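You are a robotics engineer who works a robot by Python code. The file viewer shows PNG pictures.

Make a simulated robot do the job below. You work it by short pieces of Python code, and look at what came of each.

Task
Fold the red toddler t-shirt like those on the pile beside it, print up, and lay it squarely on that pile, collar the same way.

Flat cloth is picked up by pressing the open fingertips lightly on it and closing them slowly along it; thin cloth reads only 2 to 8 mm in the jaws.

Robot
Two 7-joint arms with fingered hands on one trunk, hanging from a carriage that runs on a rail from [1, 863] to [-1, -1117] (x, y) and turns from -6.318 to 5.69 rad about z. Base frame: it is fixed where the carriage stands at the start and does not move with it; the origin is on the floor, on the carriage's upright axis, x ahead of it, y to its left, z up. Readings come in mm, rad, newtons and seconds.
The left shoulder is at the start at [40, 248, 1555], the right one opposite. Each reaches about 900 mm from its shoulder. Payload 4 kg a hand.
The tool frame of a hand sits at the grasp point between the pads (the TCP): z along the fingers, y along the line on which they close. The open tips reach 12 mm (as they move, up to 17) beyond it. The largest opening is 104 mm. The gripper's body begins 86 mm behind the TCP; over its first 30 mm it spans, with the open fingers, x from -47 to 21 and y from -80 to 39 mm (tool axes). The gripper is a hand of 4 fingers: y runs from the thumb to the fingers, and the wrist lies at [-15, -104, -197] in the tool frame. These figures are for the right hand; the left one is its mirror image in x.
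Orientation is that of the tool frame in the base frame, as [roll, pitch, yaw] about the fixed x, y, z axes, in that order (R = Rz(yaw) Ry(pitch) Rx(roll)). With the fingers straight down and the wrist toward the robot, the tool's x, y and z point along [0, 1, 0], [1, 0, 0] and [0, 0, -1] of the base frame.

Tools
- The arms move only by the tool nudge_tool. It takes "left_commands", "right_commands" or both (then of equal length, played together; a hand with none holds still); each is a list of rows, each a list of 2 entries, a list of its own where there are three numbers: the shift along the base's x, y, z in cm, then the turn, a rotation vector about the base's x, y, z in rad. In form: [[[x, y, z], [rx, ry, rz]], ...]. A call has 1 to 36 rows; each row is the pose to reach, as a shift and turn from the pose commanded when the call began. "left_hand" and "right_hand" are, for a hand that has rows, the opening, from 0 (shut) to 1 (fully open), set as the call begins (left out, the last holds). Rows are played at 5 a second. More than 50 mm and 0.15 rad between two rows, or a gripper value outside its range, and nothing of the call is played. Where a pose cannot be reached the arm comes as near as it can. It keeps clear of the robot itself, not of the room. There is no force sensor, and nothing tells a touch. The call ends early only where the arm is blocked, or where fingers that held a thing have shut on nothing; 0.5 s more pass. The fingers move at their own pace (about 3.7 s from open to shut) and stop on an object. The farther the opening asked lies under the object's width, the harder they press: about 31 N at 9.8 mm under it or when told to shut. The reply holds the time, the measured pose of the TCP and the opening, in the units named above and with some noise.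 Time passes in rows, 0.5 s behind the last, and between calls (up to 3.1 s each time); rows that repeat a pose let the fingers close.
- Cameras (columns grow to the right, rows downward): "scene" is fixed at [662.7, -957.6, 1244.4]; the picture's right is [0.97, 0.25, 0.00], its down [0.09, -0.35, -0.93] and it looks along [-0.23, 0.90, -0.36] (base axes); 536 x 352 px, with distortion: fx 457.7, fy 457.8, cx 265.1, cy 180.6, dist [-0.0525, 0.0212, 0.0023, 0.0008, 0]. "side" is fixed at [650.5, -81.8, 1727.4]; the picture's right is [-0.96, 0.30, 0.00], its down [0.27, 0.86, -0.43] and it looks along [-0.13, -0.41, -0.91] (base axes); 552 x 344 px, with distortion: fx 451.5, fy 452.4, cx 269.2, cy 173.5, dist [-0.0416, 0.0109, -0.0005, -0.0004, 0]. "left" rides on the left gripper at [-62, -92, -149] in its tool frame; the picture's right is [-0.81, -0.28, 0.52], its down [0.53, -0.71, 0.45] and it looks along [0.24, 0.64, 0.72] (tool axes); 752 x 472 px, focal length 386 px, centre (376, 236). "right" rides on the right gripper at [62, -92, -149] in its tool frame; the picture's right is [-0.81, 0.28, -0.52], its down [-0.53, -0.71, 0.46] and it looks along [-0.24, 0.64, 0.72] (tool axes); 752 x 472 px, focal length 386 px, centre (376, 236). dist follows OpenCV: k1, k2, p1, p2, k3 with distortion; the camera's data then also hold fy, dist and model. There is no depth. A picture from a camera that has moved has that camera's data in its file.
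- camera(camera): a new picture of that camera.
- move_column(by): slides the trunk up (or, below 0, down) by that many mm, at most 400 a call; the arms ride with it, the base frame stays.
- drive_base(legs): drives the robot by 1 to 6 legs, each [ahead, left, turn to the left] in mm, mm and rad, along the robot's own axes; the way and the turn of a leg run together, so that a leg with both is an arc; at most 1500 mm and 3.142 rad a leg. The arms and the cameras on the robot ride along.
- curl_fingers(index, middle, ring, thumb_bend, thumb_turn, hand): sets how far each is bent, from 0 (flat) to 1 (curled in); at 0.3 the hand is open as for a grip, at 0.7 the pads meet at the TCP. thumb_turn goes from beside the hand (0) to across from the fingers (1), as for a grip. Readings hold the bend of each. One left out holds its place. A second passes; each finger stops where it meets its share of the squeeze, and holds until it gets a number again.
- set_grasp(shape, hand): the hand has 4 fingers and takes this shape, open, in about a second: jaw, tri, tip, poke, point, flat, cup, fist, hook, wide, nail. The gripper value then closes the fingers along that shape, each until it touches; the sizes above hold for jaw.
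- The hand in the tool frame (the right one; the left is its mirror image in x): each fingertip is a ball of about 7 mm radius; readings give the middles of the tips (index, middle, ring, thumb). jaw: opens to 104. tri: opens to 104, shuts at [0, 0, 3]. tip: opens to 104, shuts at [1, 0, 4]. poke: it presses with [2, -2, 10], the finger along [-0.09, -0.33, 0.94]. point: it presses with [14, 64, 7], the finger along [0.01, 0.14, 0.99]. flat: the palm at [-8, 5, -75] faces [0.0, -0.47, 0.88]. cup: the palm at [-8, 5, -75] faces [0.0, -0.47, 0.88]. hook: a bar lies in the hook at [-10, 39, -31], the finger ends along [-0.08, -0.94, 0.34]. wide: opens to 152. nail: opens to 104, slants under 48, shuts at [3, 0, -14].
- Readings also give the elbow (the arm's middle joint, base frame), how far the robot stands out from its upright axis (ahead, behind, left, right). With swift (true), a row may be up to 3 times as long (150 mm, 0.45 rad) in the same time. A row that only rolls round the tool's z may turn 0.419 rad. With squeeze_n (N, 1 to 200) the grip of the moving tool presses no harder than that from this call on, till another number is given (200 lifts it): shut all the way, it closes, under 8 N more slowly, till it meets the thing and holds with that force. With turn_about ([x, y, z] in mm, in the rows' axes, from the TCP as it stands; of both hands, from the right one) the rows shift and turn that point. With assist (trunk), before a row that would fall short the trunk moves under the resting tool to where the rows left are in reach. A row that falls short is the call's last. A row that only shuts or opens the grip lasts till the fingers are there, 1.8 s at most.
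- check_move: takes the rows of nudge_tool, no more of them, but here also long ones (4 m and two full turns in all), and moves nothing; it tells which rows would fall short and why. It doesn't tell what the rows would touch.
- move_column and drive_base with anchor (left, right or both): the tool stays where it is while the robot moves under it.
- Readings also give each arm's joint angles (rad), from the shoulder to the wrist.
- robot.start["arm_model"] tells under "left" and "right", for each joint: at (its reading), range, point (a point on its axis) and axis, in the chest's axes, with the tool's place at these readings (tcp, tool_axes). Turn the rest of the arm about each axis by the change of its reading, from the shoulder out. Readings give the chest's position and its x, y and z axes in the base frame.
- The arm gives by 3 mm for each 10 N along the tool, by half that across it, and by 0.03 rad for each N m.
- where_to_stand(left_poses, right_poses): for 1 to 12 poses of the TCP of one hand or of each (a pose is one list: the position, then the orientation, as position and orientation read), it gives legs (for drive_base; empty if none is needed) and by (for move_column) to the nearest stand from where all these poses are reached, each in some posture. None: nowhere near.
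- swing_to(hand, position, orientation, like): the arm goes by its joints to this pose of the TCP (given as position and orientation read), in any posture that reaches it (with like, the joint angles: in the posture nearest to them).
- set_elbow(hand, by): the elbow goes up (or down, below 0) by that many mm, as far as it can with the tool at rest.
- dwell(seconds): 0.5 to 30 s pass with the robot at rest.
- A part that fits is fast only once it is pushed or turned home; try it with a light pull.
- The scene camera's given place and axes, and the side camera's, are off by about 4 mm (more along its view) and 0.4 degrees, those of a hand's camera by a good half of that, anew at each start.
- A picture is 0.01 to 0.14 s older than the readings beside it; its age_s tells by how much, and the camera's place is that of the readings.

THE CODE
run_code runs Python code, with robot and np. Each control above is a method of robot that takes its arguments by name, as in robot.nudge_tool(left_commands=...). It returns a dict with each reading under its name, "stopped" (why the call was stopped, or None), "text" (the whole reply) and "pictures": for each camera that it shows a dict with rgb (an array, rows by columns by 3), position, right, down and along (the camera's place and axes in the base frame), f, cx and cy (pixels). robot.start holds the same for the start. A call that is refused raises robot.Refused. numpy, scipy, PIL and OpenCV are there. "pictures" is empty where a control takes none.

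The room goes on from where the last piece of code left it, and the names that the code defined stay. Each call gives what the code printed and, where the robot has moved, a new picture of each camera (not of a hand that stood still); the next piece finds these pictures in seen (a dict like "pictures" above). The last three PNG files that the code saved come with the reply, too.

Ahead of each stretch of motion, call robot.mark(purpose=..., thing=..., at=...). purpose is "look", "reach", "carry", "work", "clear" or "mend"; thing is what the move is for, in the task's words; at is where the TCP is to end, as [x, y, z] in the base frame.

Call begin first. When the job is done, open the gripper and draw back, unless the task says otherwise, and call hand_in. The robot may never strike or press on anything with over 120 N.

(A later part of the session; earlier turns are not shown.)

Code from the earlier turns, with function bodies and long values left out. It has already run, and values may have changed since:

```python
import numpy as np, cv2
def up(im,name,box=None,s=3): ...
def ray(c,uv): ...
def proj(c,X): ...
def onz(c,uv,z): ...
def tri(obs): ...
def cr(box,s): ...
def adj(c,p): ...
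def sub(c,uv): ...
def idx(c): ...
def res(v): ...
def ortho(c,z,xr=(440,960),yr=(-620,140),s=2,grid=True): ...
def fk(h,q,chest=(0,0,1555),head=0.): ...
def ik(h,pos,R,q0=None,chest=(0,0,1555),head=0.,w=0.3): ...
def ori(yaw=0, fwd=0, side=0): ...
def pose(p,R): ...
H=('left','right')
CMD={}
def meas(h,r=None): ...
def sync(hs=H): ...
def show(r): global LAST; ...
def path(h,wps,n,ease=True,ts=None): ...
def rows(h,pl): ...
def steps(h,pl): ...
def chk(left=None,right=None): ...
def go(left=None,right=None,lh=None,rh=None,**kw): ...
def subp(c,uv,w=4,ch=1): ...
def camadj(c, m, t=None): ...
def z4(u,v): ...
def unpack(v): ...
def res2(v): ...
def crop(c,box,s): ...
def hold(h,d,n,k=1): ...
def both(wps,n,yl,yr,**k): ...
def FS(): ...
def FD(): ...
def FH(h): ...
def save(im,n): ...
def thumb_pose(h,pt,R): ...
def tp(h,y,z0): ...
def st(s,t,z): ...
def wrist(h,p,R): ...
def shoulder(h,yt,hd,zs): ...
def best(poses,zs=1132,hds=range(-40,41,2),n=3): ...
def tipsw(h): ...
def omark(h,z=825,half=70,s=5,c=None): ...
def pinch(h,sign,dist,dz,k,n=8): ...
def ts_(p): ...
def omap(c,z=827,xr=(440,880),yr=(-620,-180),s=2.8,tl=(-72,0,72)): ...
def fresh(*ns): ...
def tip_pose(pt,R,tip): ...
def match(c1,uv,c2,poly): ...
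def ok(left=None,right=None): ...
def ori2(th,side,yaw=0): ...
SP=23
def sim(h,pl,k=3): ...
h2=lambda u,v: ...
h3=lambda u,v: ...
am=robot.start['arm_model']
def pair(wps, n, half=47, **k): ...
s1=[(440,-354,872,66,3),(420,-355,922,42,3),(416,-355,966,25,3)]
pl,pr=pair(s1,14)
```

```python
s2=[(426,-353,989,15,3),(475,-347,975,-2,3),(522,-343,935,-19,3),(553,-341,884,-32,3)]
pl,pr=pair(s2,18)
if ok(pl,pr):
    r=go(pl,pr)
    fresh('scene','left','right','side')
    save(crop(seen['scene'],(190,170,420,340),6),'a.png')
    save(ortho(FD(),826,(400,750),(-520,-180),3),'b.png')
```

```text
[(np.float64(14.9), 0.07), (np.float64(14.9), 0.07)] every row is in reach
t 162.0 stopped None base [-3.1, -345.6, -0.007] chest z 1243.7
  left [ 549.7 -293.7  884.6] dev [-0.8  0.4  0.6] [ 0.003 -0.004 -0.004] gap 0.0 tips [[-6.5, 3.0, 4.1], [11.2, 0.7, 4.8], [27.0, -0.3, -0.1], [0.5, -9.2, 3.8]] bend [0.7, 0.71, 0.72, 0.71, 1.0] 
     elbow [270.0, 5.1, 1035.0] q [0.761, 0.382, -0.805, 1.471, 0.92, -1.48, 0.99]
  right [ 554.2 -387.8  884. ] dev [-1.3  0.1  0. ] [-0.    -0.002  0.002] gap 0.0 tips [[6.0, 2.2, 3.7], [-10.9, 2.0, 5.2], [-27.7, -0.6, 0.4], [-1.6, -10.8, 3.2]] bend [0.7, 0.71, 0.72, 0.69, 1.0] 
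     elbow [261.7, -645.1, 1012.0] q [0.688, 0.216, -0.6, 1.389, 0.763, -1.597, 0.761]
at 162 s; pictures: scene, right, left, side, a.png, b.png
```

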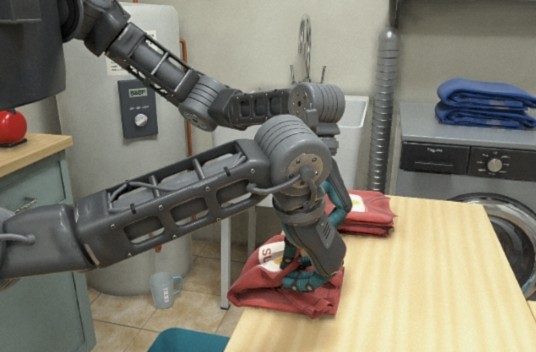

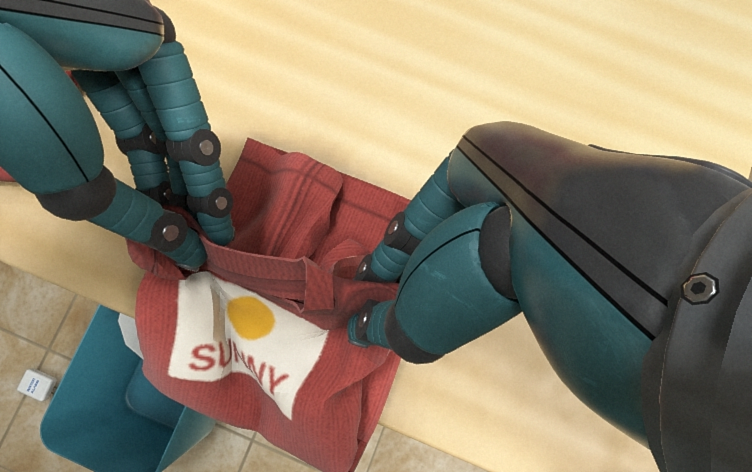

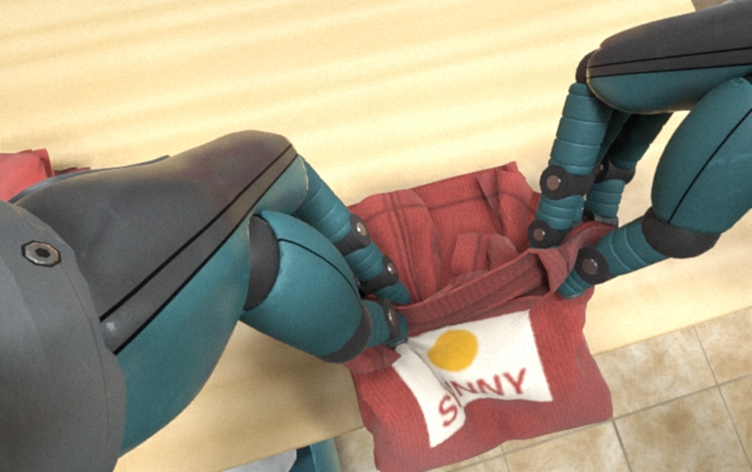

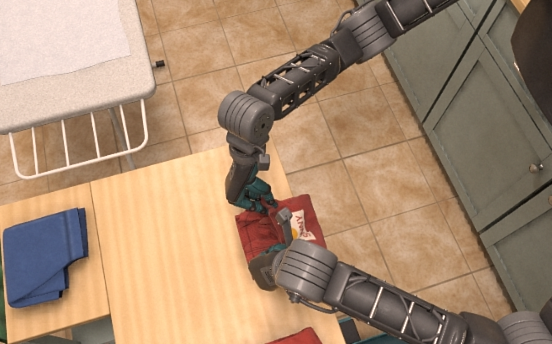

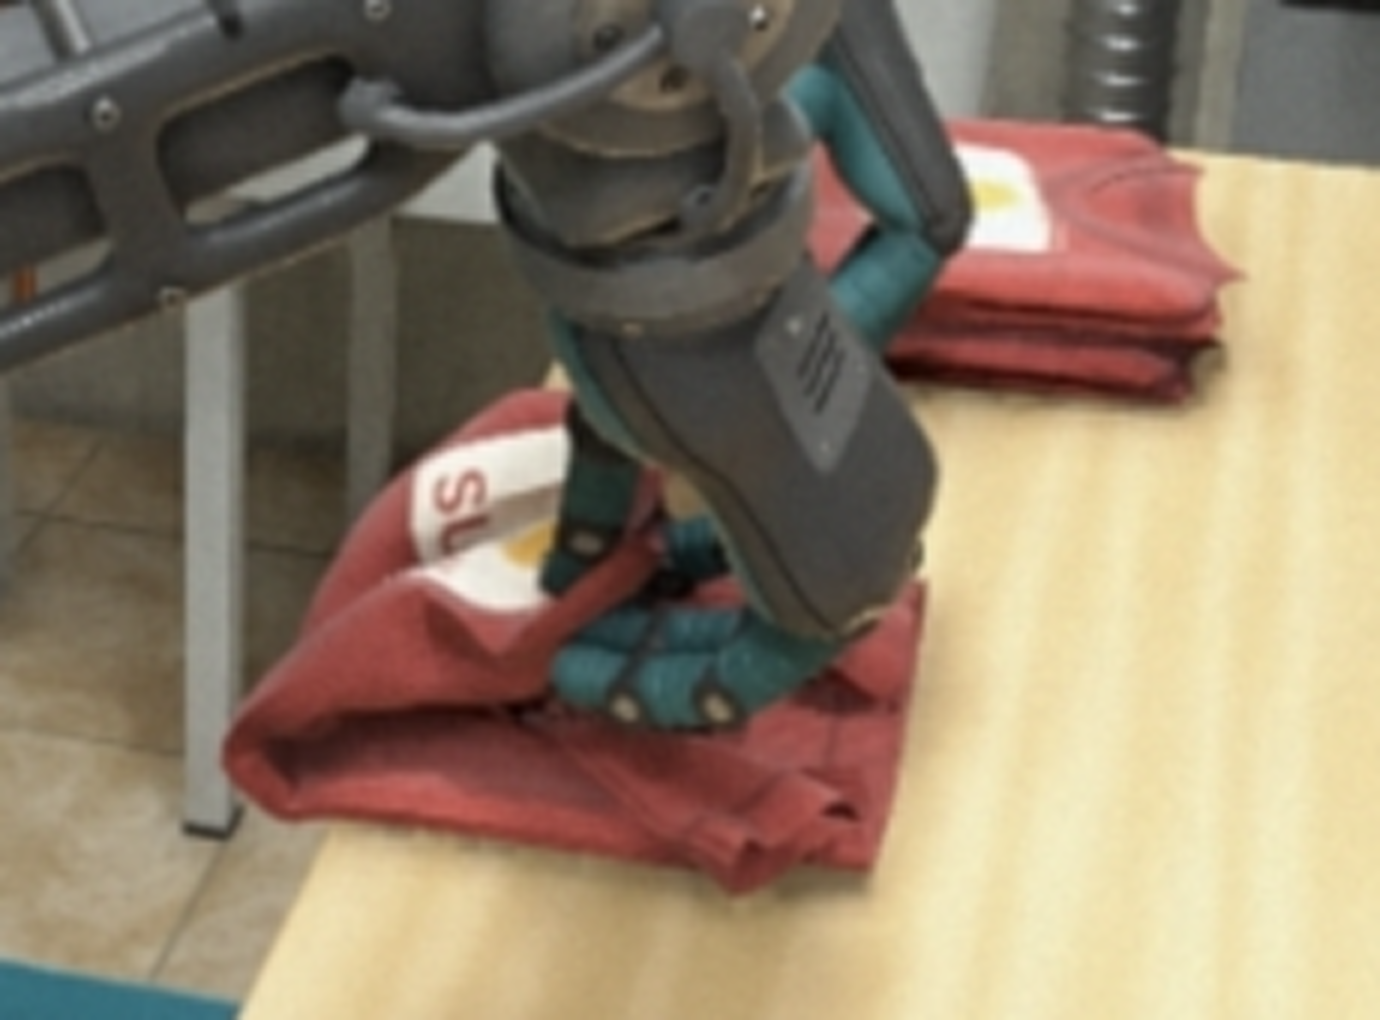

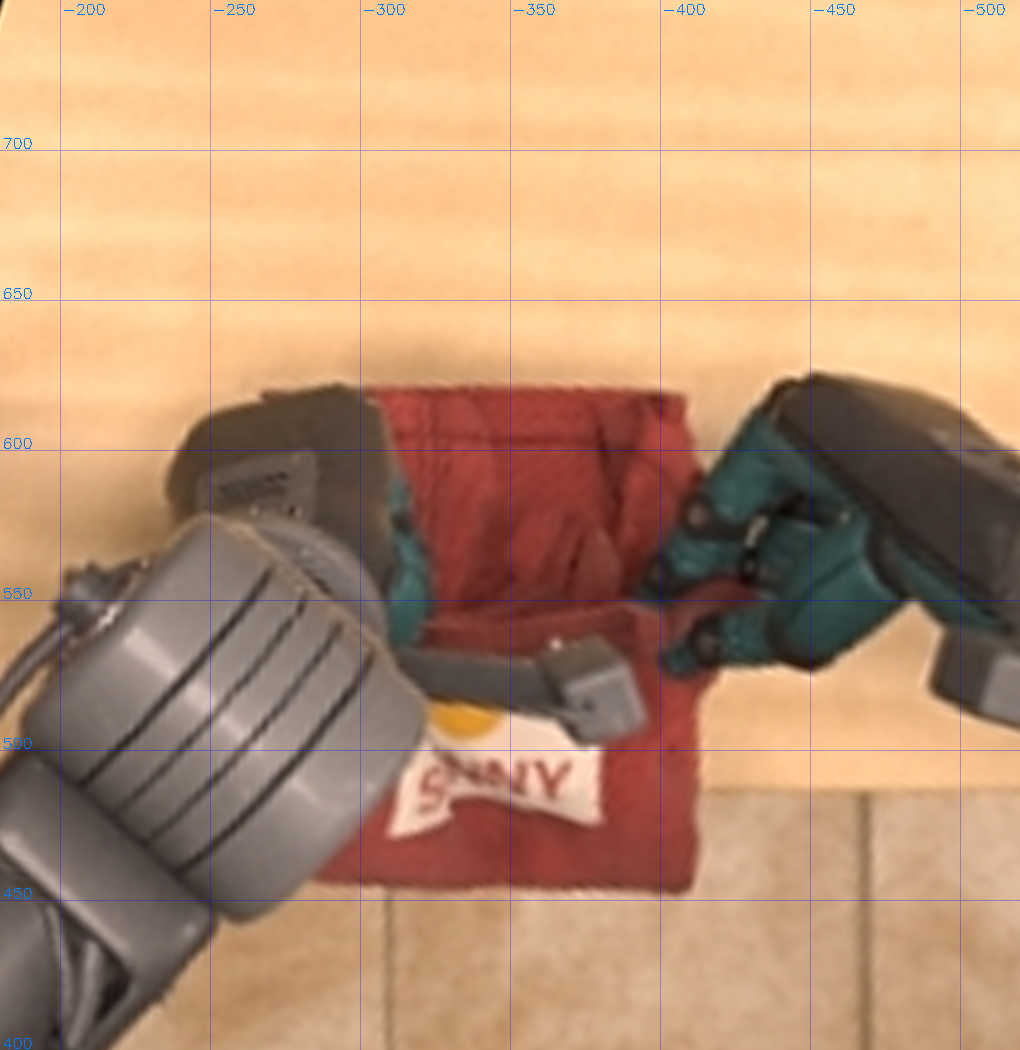

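```python
save(crop(seen['left'],(320,140,660,472),4),'a.png');save(crop(seen['right'],(100,120,440,472),4),'b.png')
cl,crr=FH('left'),FH('right')
```

```text
at 162 s; pictures: a.png, b.png
```

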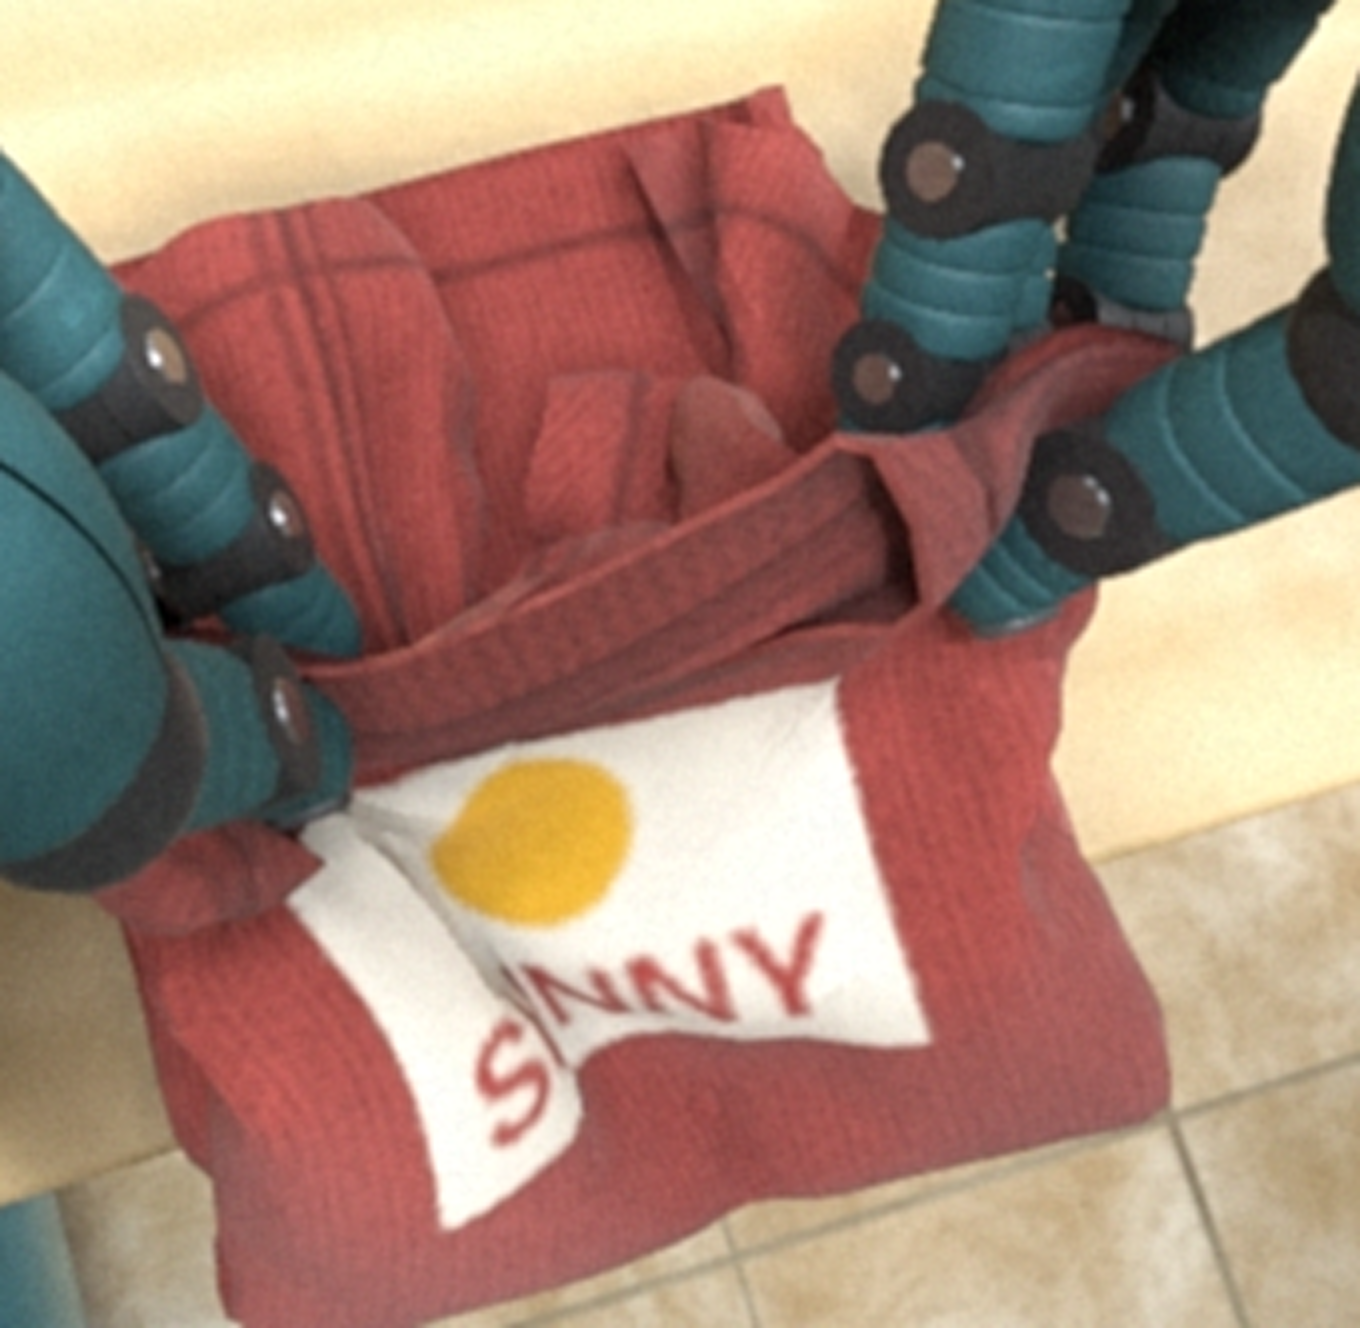

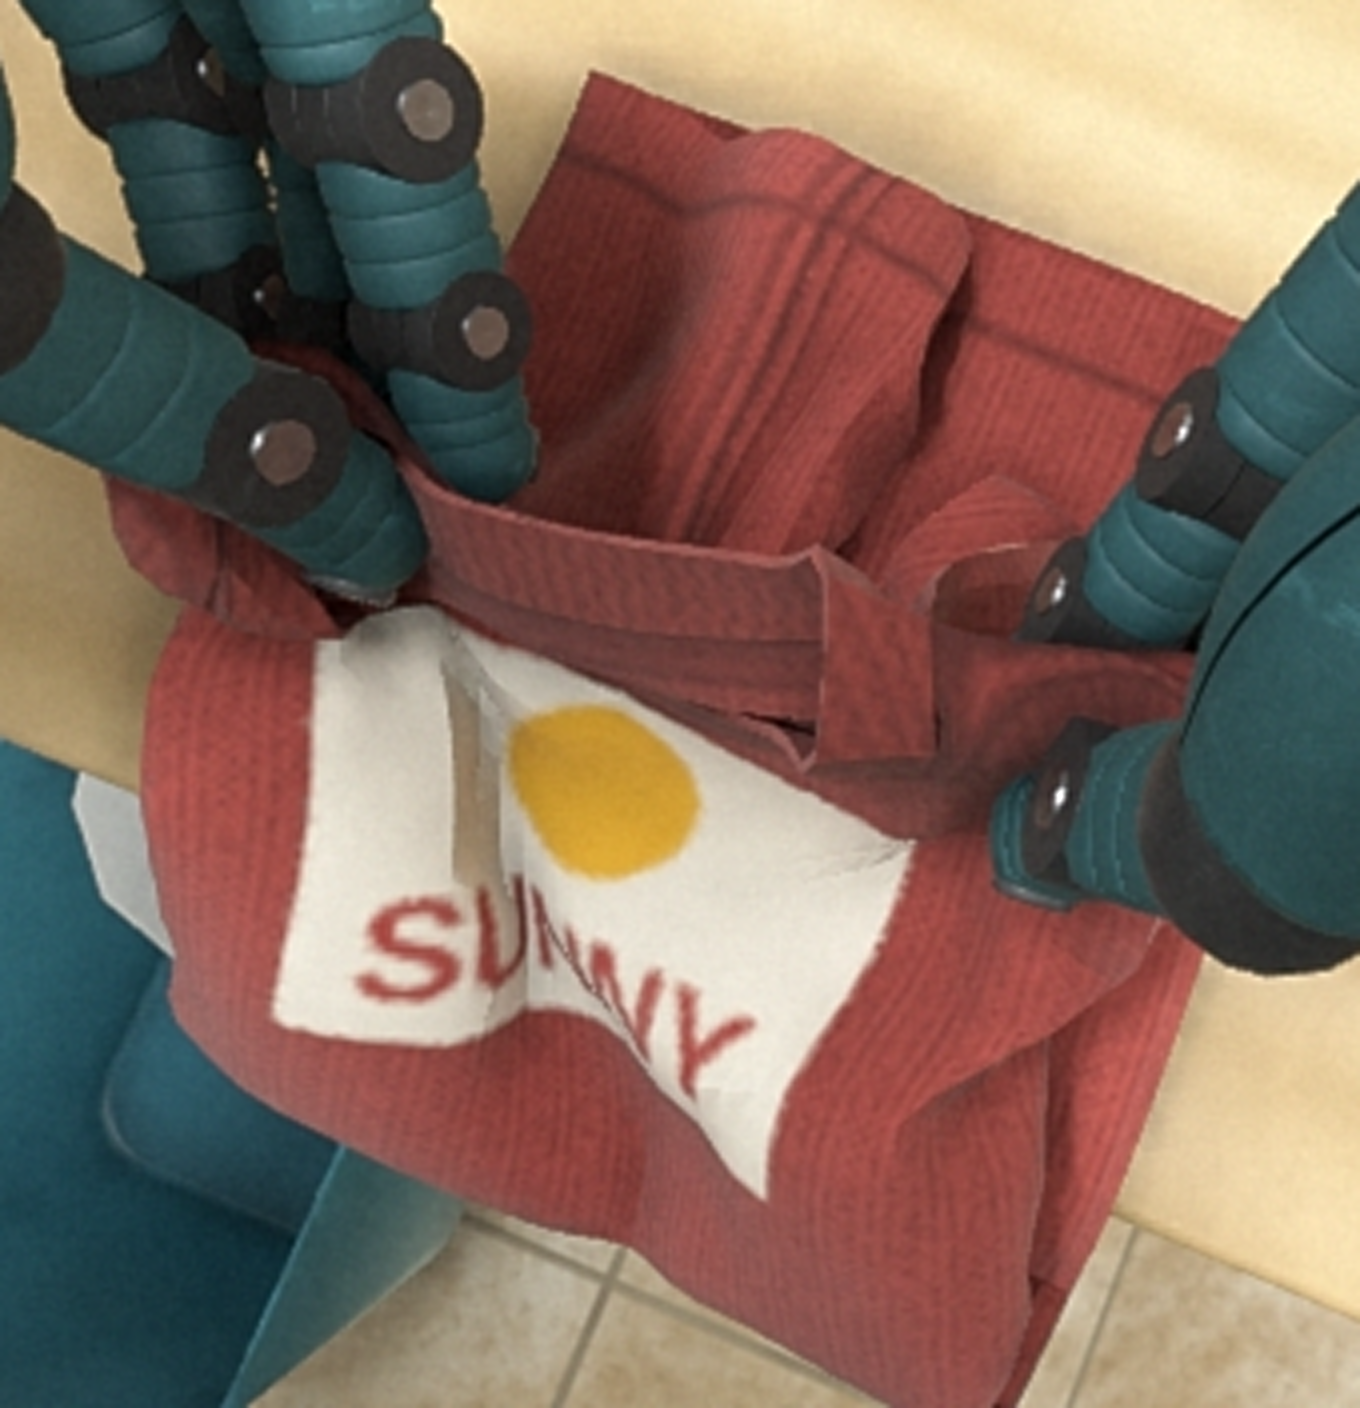

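```python
a=cr((320,140,660,472),4);b=cr((100,120,440,472),4)
for n,u,v in [('Lcurl tip',(322,862),(335,635)),('Rtip',(872,450),(820,548)),('TR',(838,678),(915,843)),('BL',(445,1228),(275,1022)),('BR',(930,1045),(768,1200)),('sun',(535,842),(605,790)),('cuff',(700,378),(1000,478)),('curl outer',(105,900),(112,500)),('Lflap hem',(372,203),(965,215))]:
    X,e=tri([(cl,a(*u)),(crr,b(*v))]);print(n,X.round(),e)
print('hem R',onz(cl,a(782,87),826).round(),'hem L',onz(crr,b(592,72),826).round())
print(tipsw('left').round(),tipsw('right').round())
```

```text
Lcurl tip [ 528. -296.  878.] [2.7, 2.7]
Rtip [ 558. -357.  921.] [3.8, 3.8]
TR [ 529. -371.  856.] [2.7, 2.7]
BL [ 475. -299.  853.] [2.2, 2.2]
BR [ 477. -370.  847.] [2.3, 2.3]
sun [ 518. -326.  847.] [2.9, 2.9]
cuff [ 575. -364.  865.] [5.5, 5.5]
curl outer [ 534. -271.  892.] [3.5, 3.5]
Lflap hem [ 620. -336.  820.] [4.2, 4.2]
hem R [ 615. -406.  826.] hem L [ 623. -270.  826.]
[[ 552. -301.  882.]
 [ 545. -285.  877.]
 [ 543. -269.  876.]
 [ 540. -295.  886.]] [[ 555. -381.  882.]
 [ 552. -396.  875.]
 [ 549. -413.  875.]
 [ 543. -389.  887.]]
at 162 s; pictures: none, as the robot has not moved
```

```python
pl,pr=pair([(578,-339,872,-34,3)],5,half=50.5)
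if ok(pl,pr):
    r=go(pl,pr)
    fresh('scene','left','right','side')
    save(crop(seen['scene'],(190,170,420,340),6),'c.png')
    save(crop(seen['left'],(320,140,660,472),4),'a.png');save(crop(seen['right'],(100,120,440,472),4),'b.png')
```

```text
[(np.float64(7.1), 0.009), (np.float64(7.1), 0.009)] every row is in reach
t 163.4 stopped None base [-3.1, -345.6, -0.007] chest z 1243.7
  left [ 574.9 -289.   871.8] dev [-0.5 -0.4 -0.2] [ 0.004 -0.002 -0.005] gap 0.0 tips [[-6.5, 3.0, 4.1], [11.2, 0.7, 4.8], [27.0, -0.3, -0.1], [0.5, -9.2, 3.8]] bend [0.7, 0.71, 0.72, 0.71, 1.0] 
     elbow [284.0, -12.0, 1042.8] q [0.812, 0.328, -0.803, 1.299, 0.944, -1.461, 0.906]
  right [ 580.4 -389.6  872.6] dev [-0.2 -0.2  0.6] [-0.006 -0.001 -0.005] gap 0.0 tips [[6.0, 2.2, 3.7], [-10.9, 2.0, 5.2], [-27.7, -0.6, 0.4], [-1.6, -10.8, 3.2]] bend [0.7, 0.71, 0.72, 0.69, 1.0] 
     elbow [284.0, -638.1, 1034.9] q [0.791, 0.199, -0.663, 1.201, 0.827, -1.539, 0.728]
at 163 s; pictures: scene, right, left, side, c.png, a.png, b.png
```

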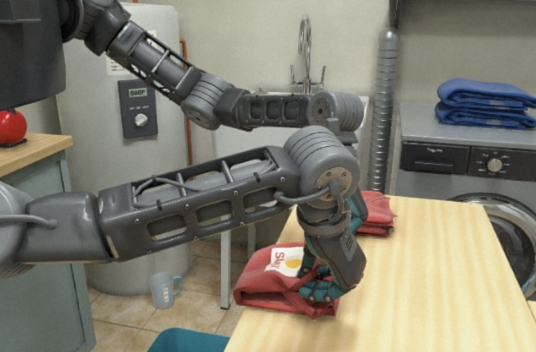

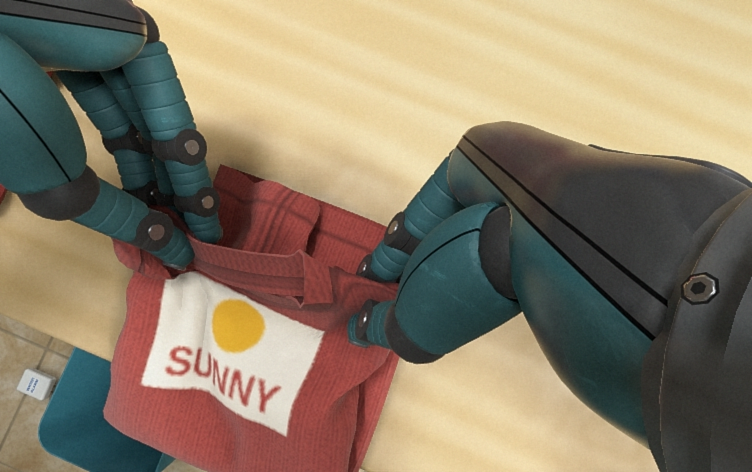

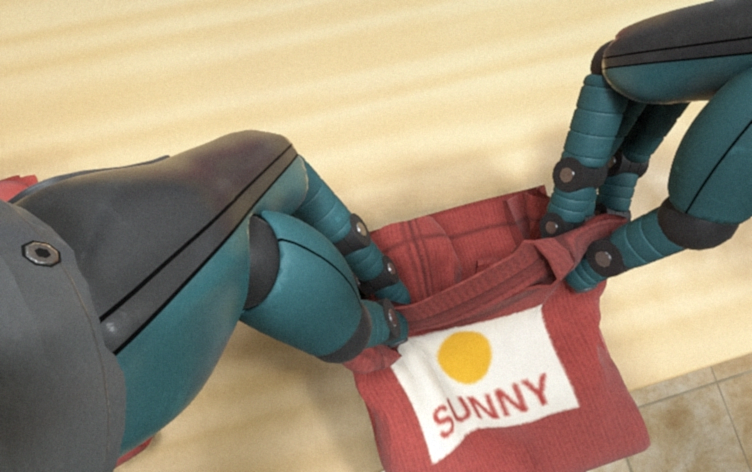

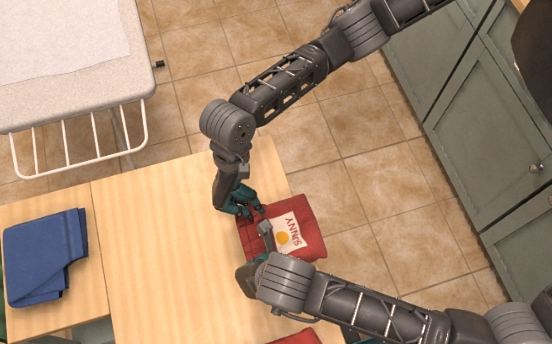

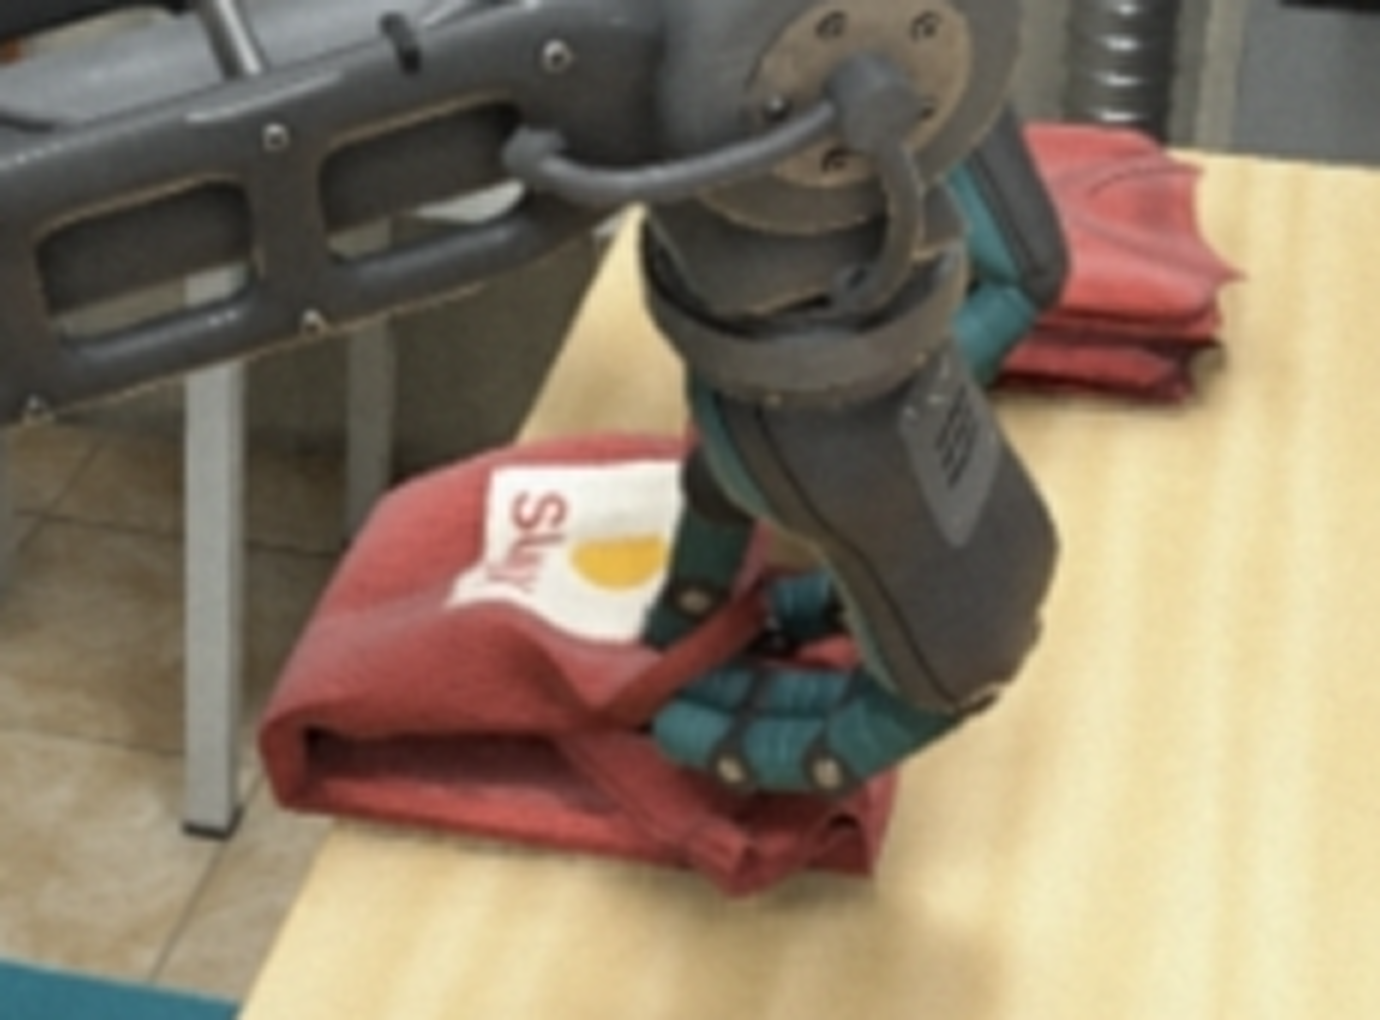

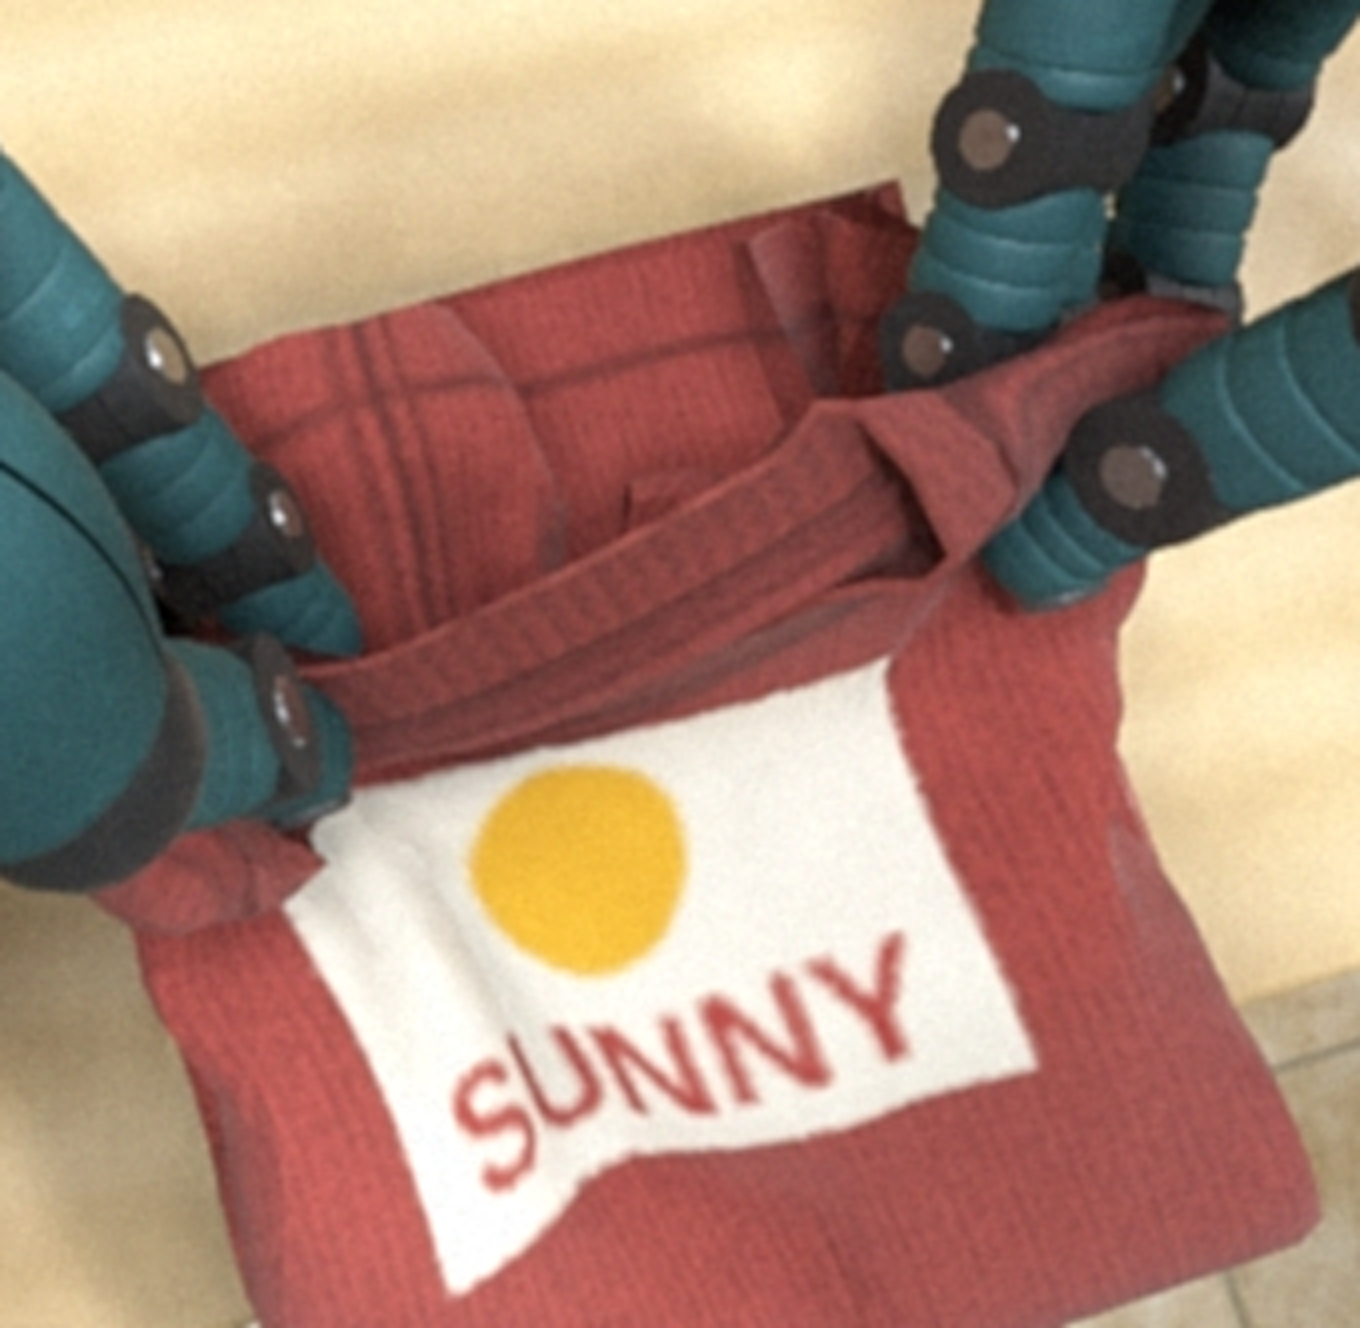

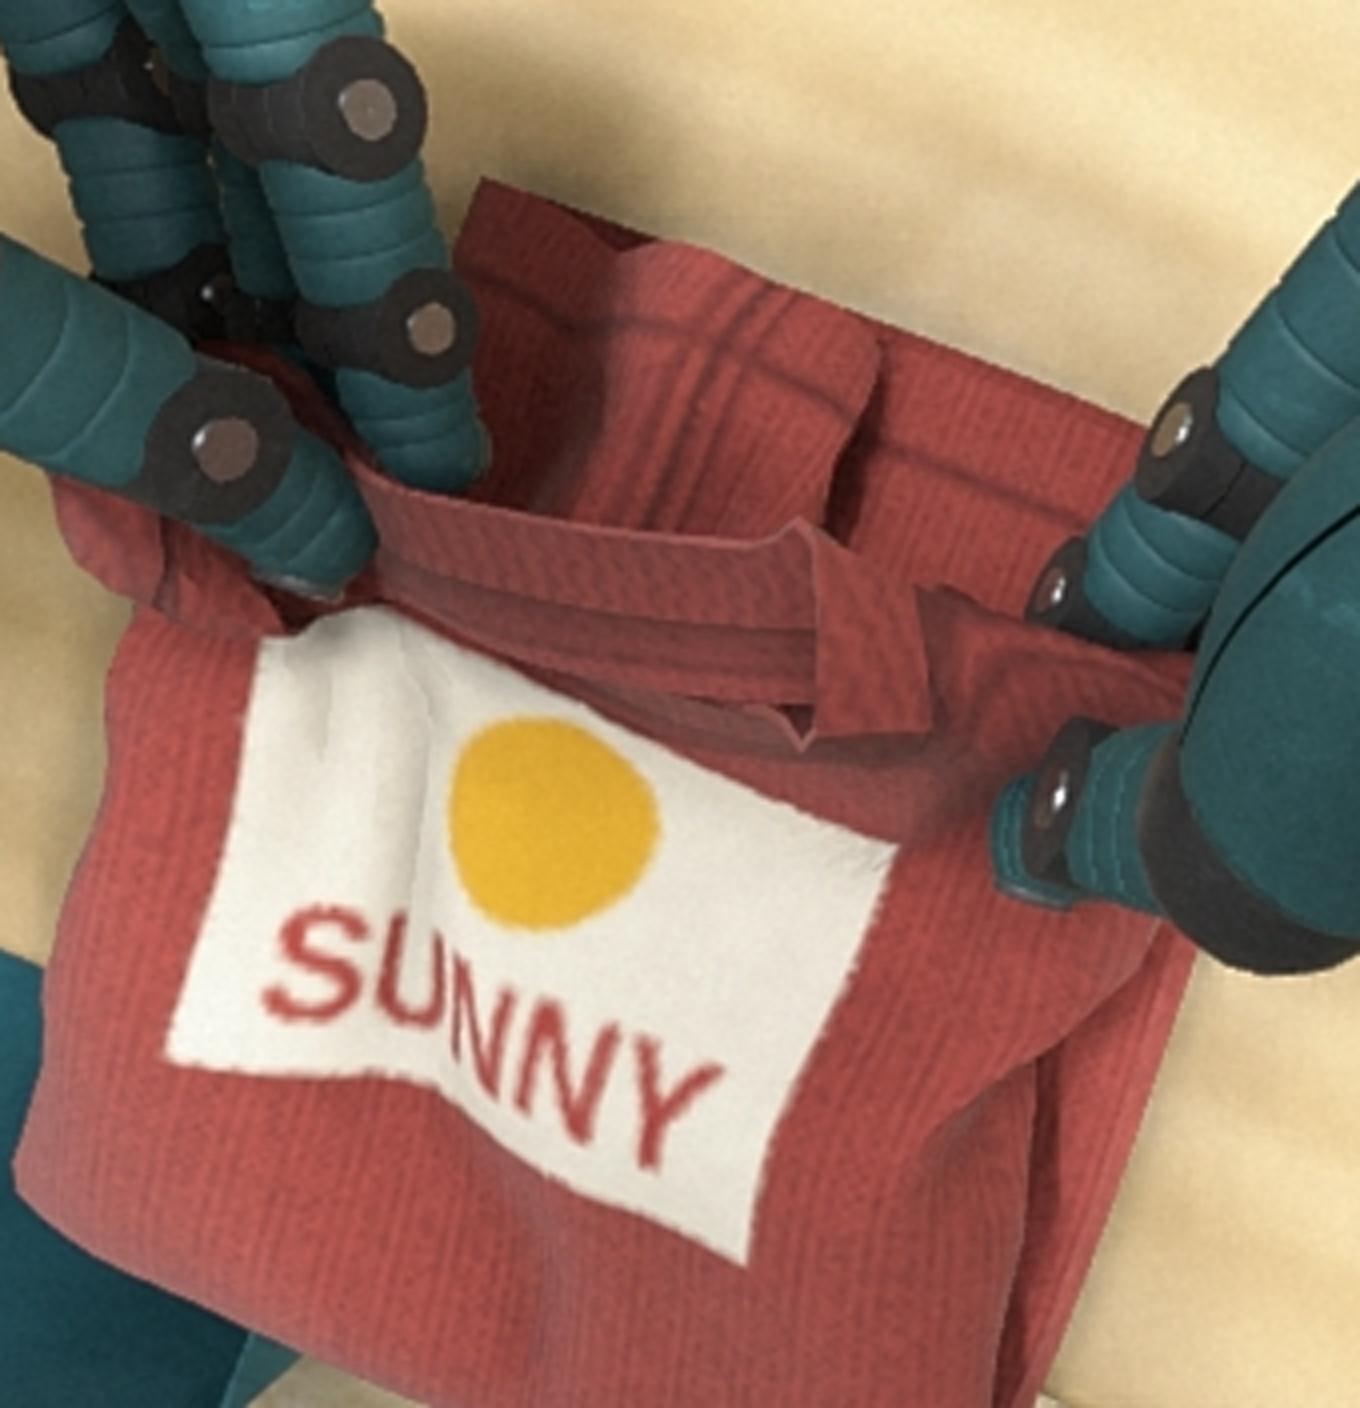

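```python
cl,crr=FH('left'),FH('right')
for n,u,v in [('TR',(887,660),(897,846)),('BL',(452,1295),(165,1058)),('BR',(1038,1070),(747,1267)),('sun',(580,868),(553,822))]:
    X,e=tri([(cl,a(*u)),(crr,b(*v))]);print(n,X.round(),e)
robot.mark(purpose='clear',thing='left shoulder of the red t-shirt',at=[620,-250,895])
p,R=CMD['left']
pl=[(p+np.array([0,0,1.]),R)]*3
sv=CMD['left'];CMD['left']=pl[-1]
pl+=path('left',[(p+[18,16,2],ori2(-30,-SP,3)),(p+[42,34,10],ori2(-22,-SP,3)),(p+[52,40,32],ori2(-15,-SP,3))],9)
CMD['left']=sv
if ok(pl,None):
    r=go(pl,None,0.2)
    fresh('scene','left','right','side')
    save(crop(seen['scene'],(190,170,420,340),6),'c.png')
    save(crop(seen['right'],(60,120,440,472),4),'b.png')
```

```text
TR [ 554. -371.  851.] [2.5, 2.5]
BL [ 495. -293.  853.] [2.1, 2.1]
BR [ 499. -373.  851.] [1.9, 1.9]
sun [ 538. -325.  844.] [2.7, 2.7]
[(np.float64(11.6), 0.048)] every row is in reach
t 166.3 stopped None base [-3.1, -345.6, -0.007] chest z 1243.7
  left [ 625.9 -251.   903.1] dev [-1.5 -2.4 -0.9] [ 0.    -0.001 -0.003] gap 21.3 tips [[-6.5, 17.1, 4.2], [11.6, 17.8, 2.8], [28.0, 18.1, 1.0], [-0.9, -20.9, 4.1]] bend [0.62, 0.62, 0.62, 0.62, 1.0] 
     elbow [271.0, 23.0, 1045.1] q [0.785, 0.438, -0.768, 1.44, 0.81, -1.264, 0.855]
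  right [ 580.5 -388.   873.4] dev [-0.1  1.4  1.4] [-0.002 -0.002 -0.007] gap 0.0 tips [[6.0, 2.2, 3.7], [-10.9, 2.0, 5.2], [-27.7, -0.6, 0.4], [-1.6, -10.8, 3.2]] bend [0.7, 0.71, 0.72, 0.69, 1.0] 
     elbow [284.1, -637.0, 1035.1] q [0.791, 0.197, -0.663, 1.203, 0.827, -1.538, 0.731]
at 167 s; pictures: scene, left, side, c.png, b.png
```

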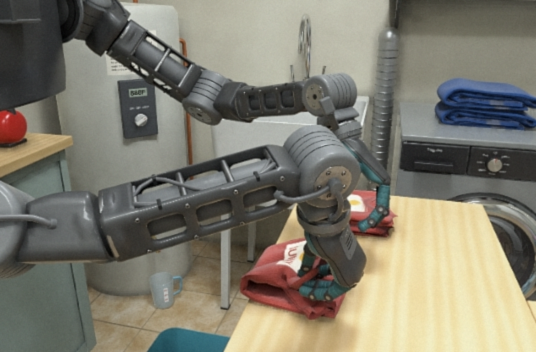

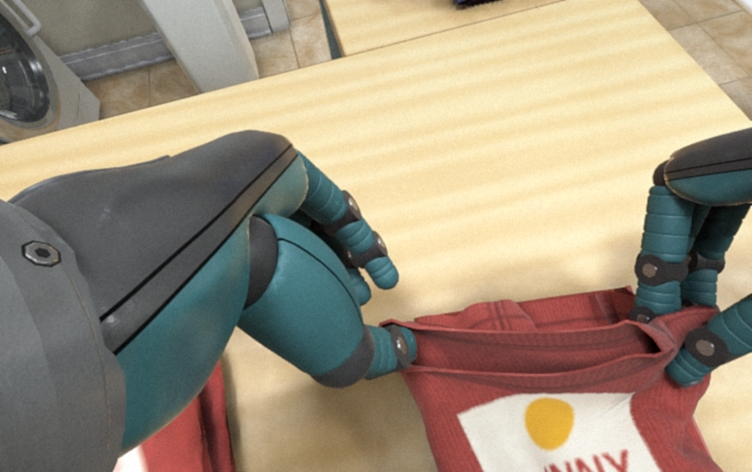

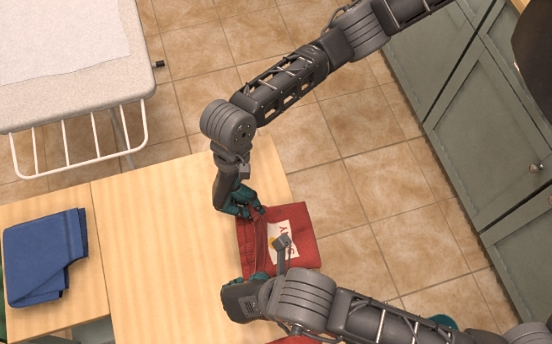

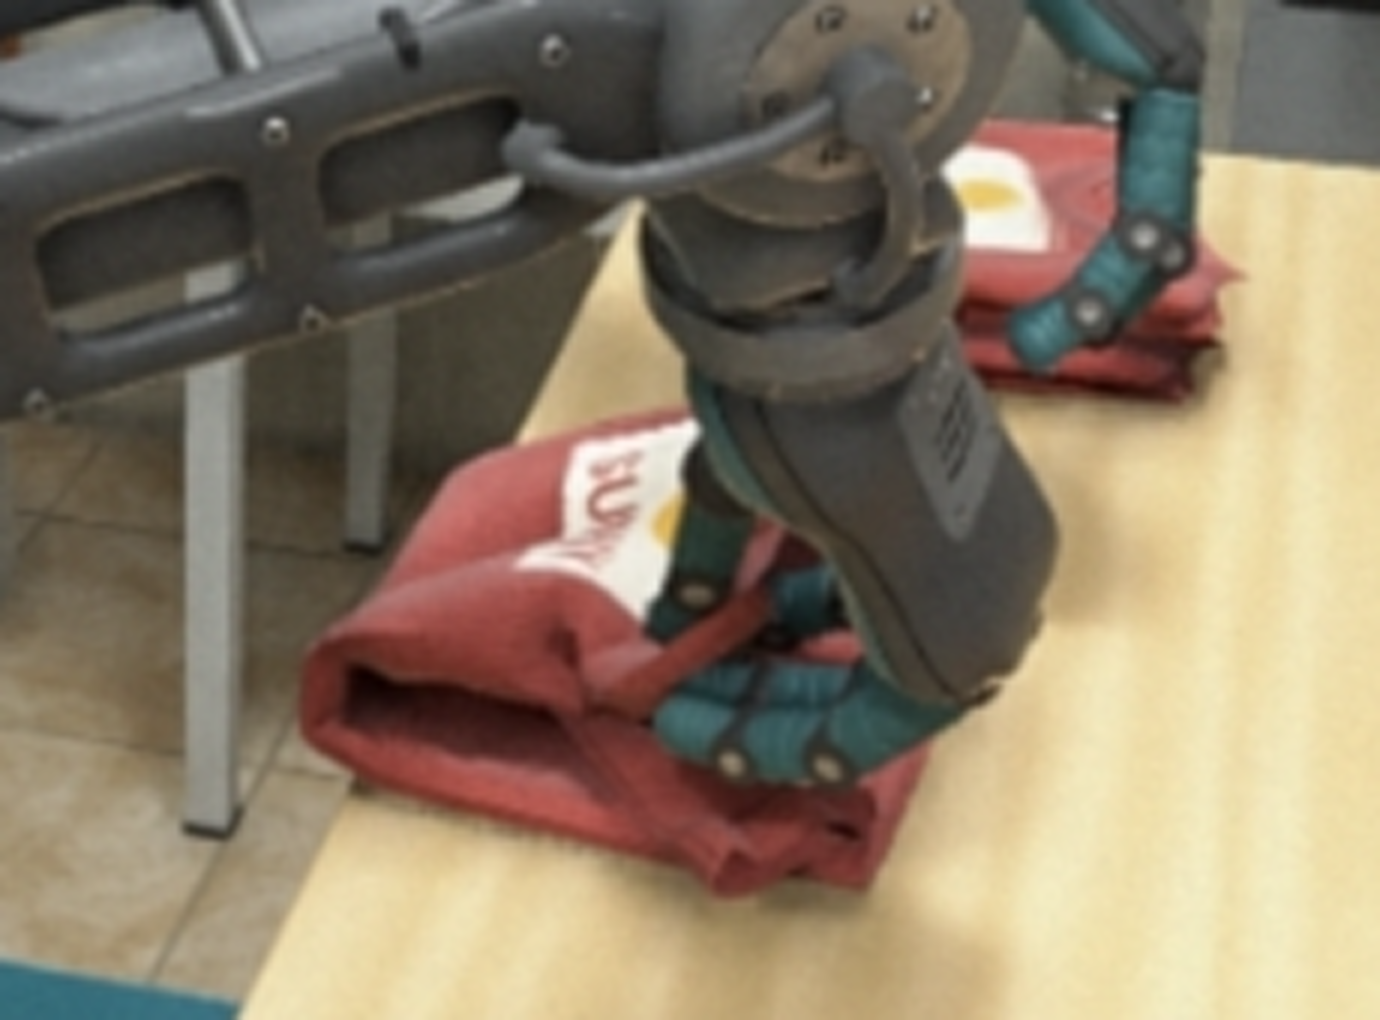

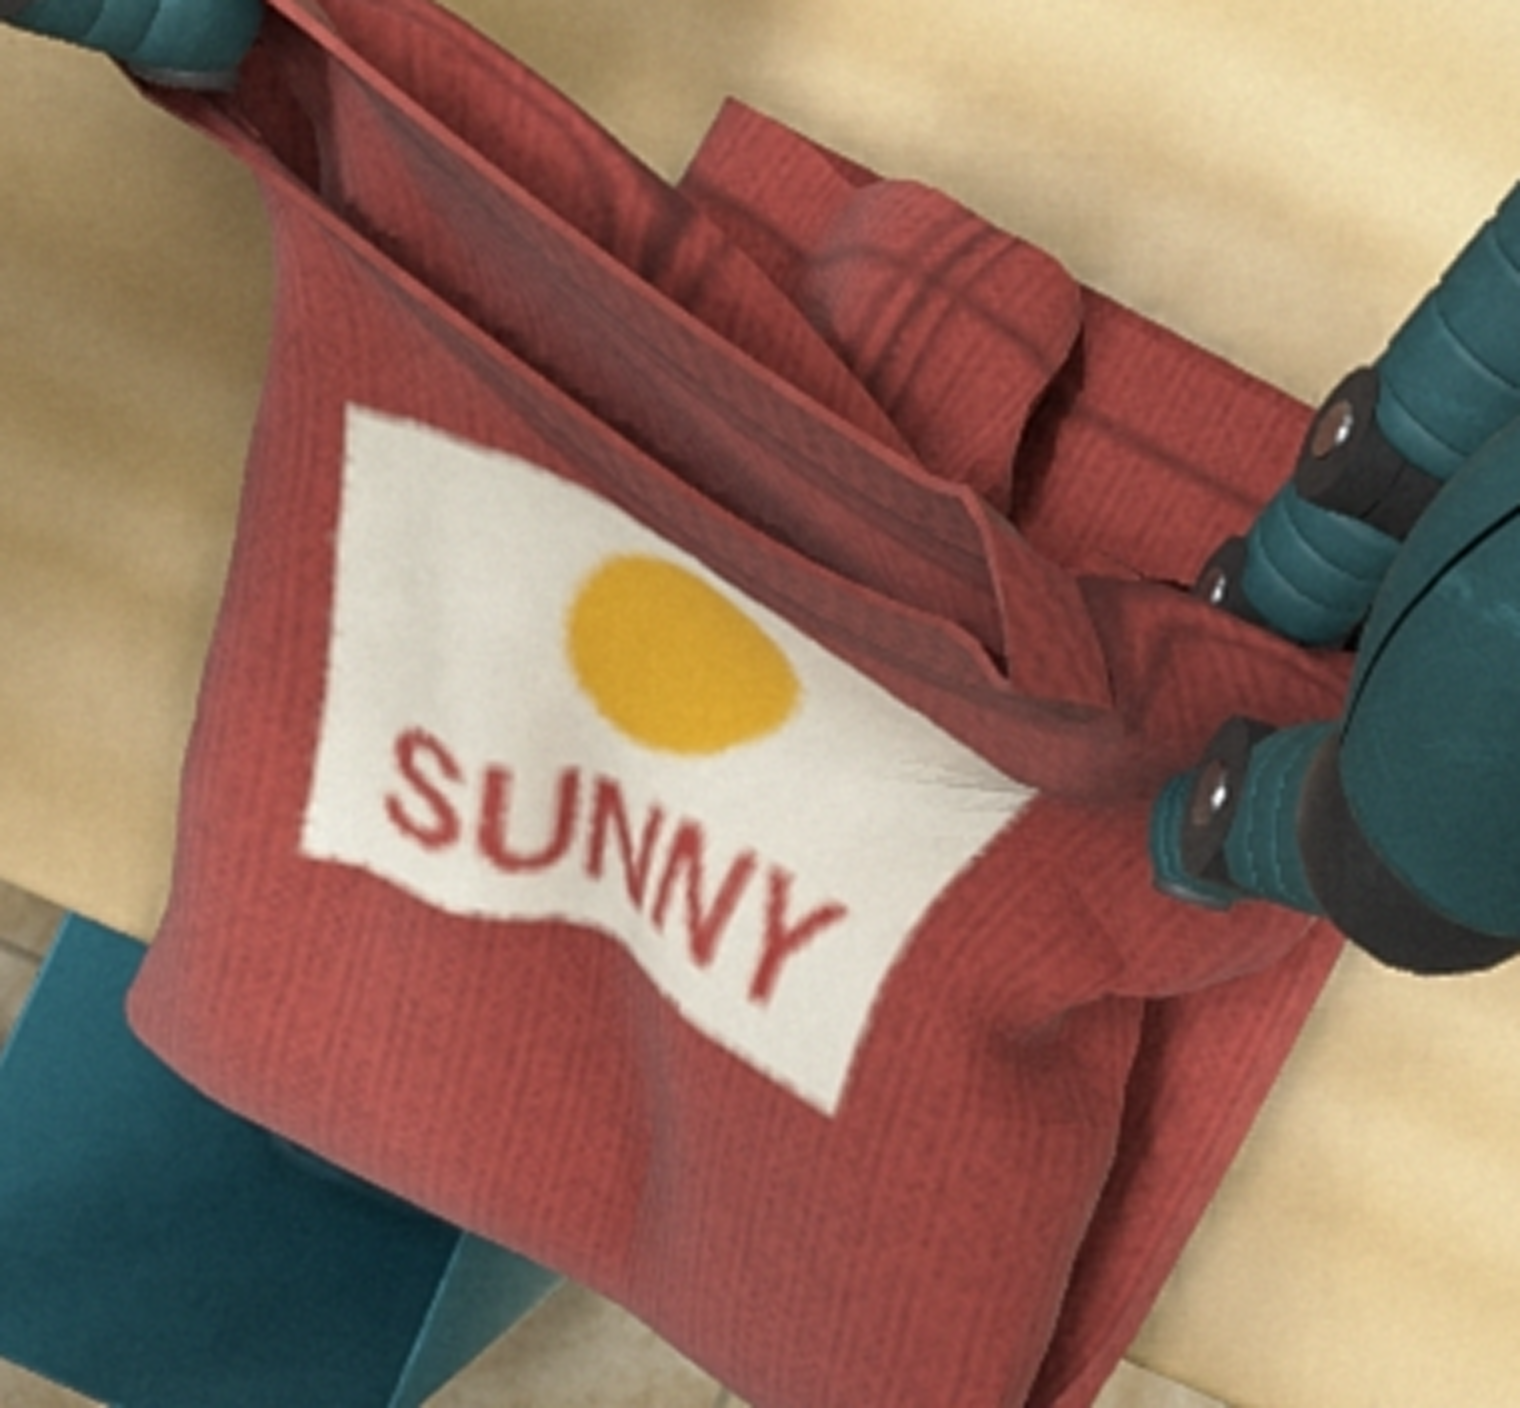

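```python
save(ortho(FD(),830,(400,750),(-520,-180),3),'a.png')
save(crop(seen['left'],(340,250,752,472),4),'b.png')
save(crop(seen['right'],(0,60,440,472),3),'c.png')
print(tipsw('left').round(),tipsw('right').round())
cs=FS();c6=cr((190,170,420,340),6)
print('hemR',onz(cs,c6(866,888),824).round(),'foldR',onz(cs,c6(305,735),828).round(),'prev',onz(cs,c6(275,805),824).round(),onz(cs,c6(872,875),824).round())
crr=FH('right');b=cr((60,120,440,472),4)
print('hemL',onz(crr,b(728,98),824).round(),'foldL',onz(crr,b(128,1015),838).round())
for u in [(1340,935),(1085,1405)]: print('Redge',onz(crr,b(*u),828).round())
```

```text
[[ 642. -258.  897.]
 [ 641. -241.  892.]
 [ 639. -225.  887.]
 [ 605. -254.  905.]] [[ 581. -381.  871.]
 [ 577. -396.  865.]
 [ 575. -414.  865.]
 [ 570. -389.  876.]]
hemR [ 619. -406.  824.] foldR [ 471. -385.  828.] prev [ 471. -411.  824.] [ 620. -401.  824.]
hemL [ 641. -274.  824.] foldL [ 485. -255.  838.]
Redge [ 556. -410.  828.]
Redge [ 483. -399.  828.]
at 167 s; pictures: a.png, b.png, c.png
```

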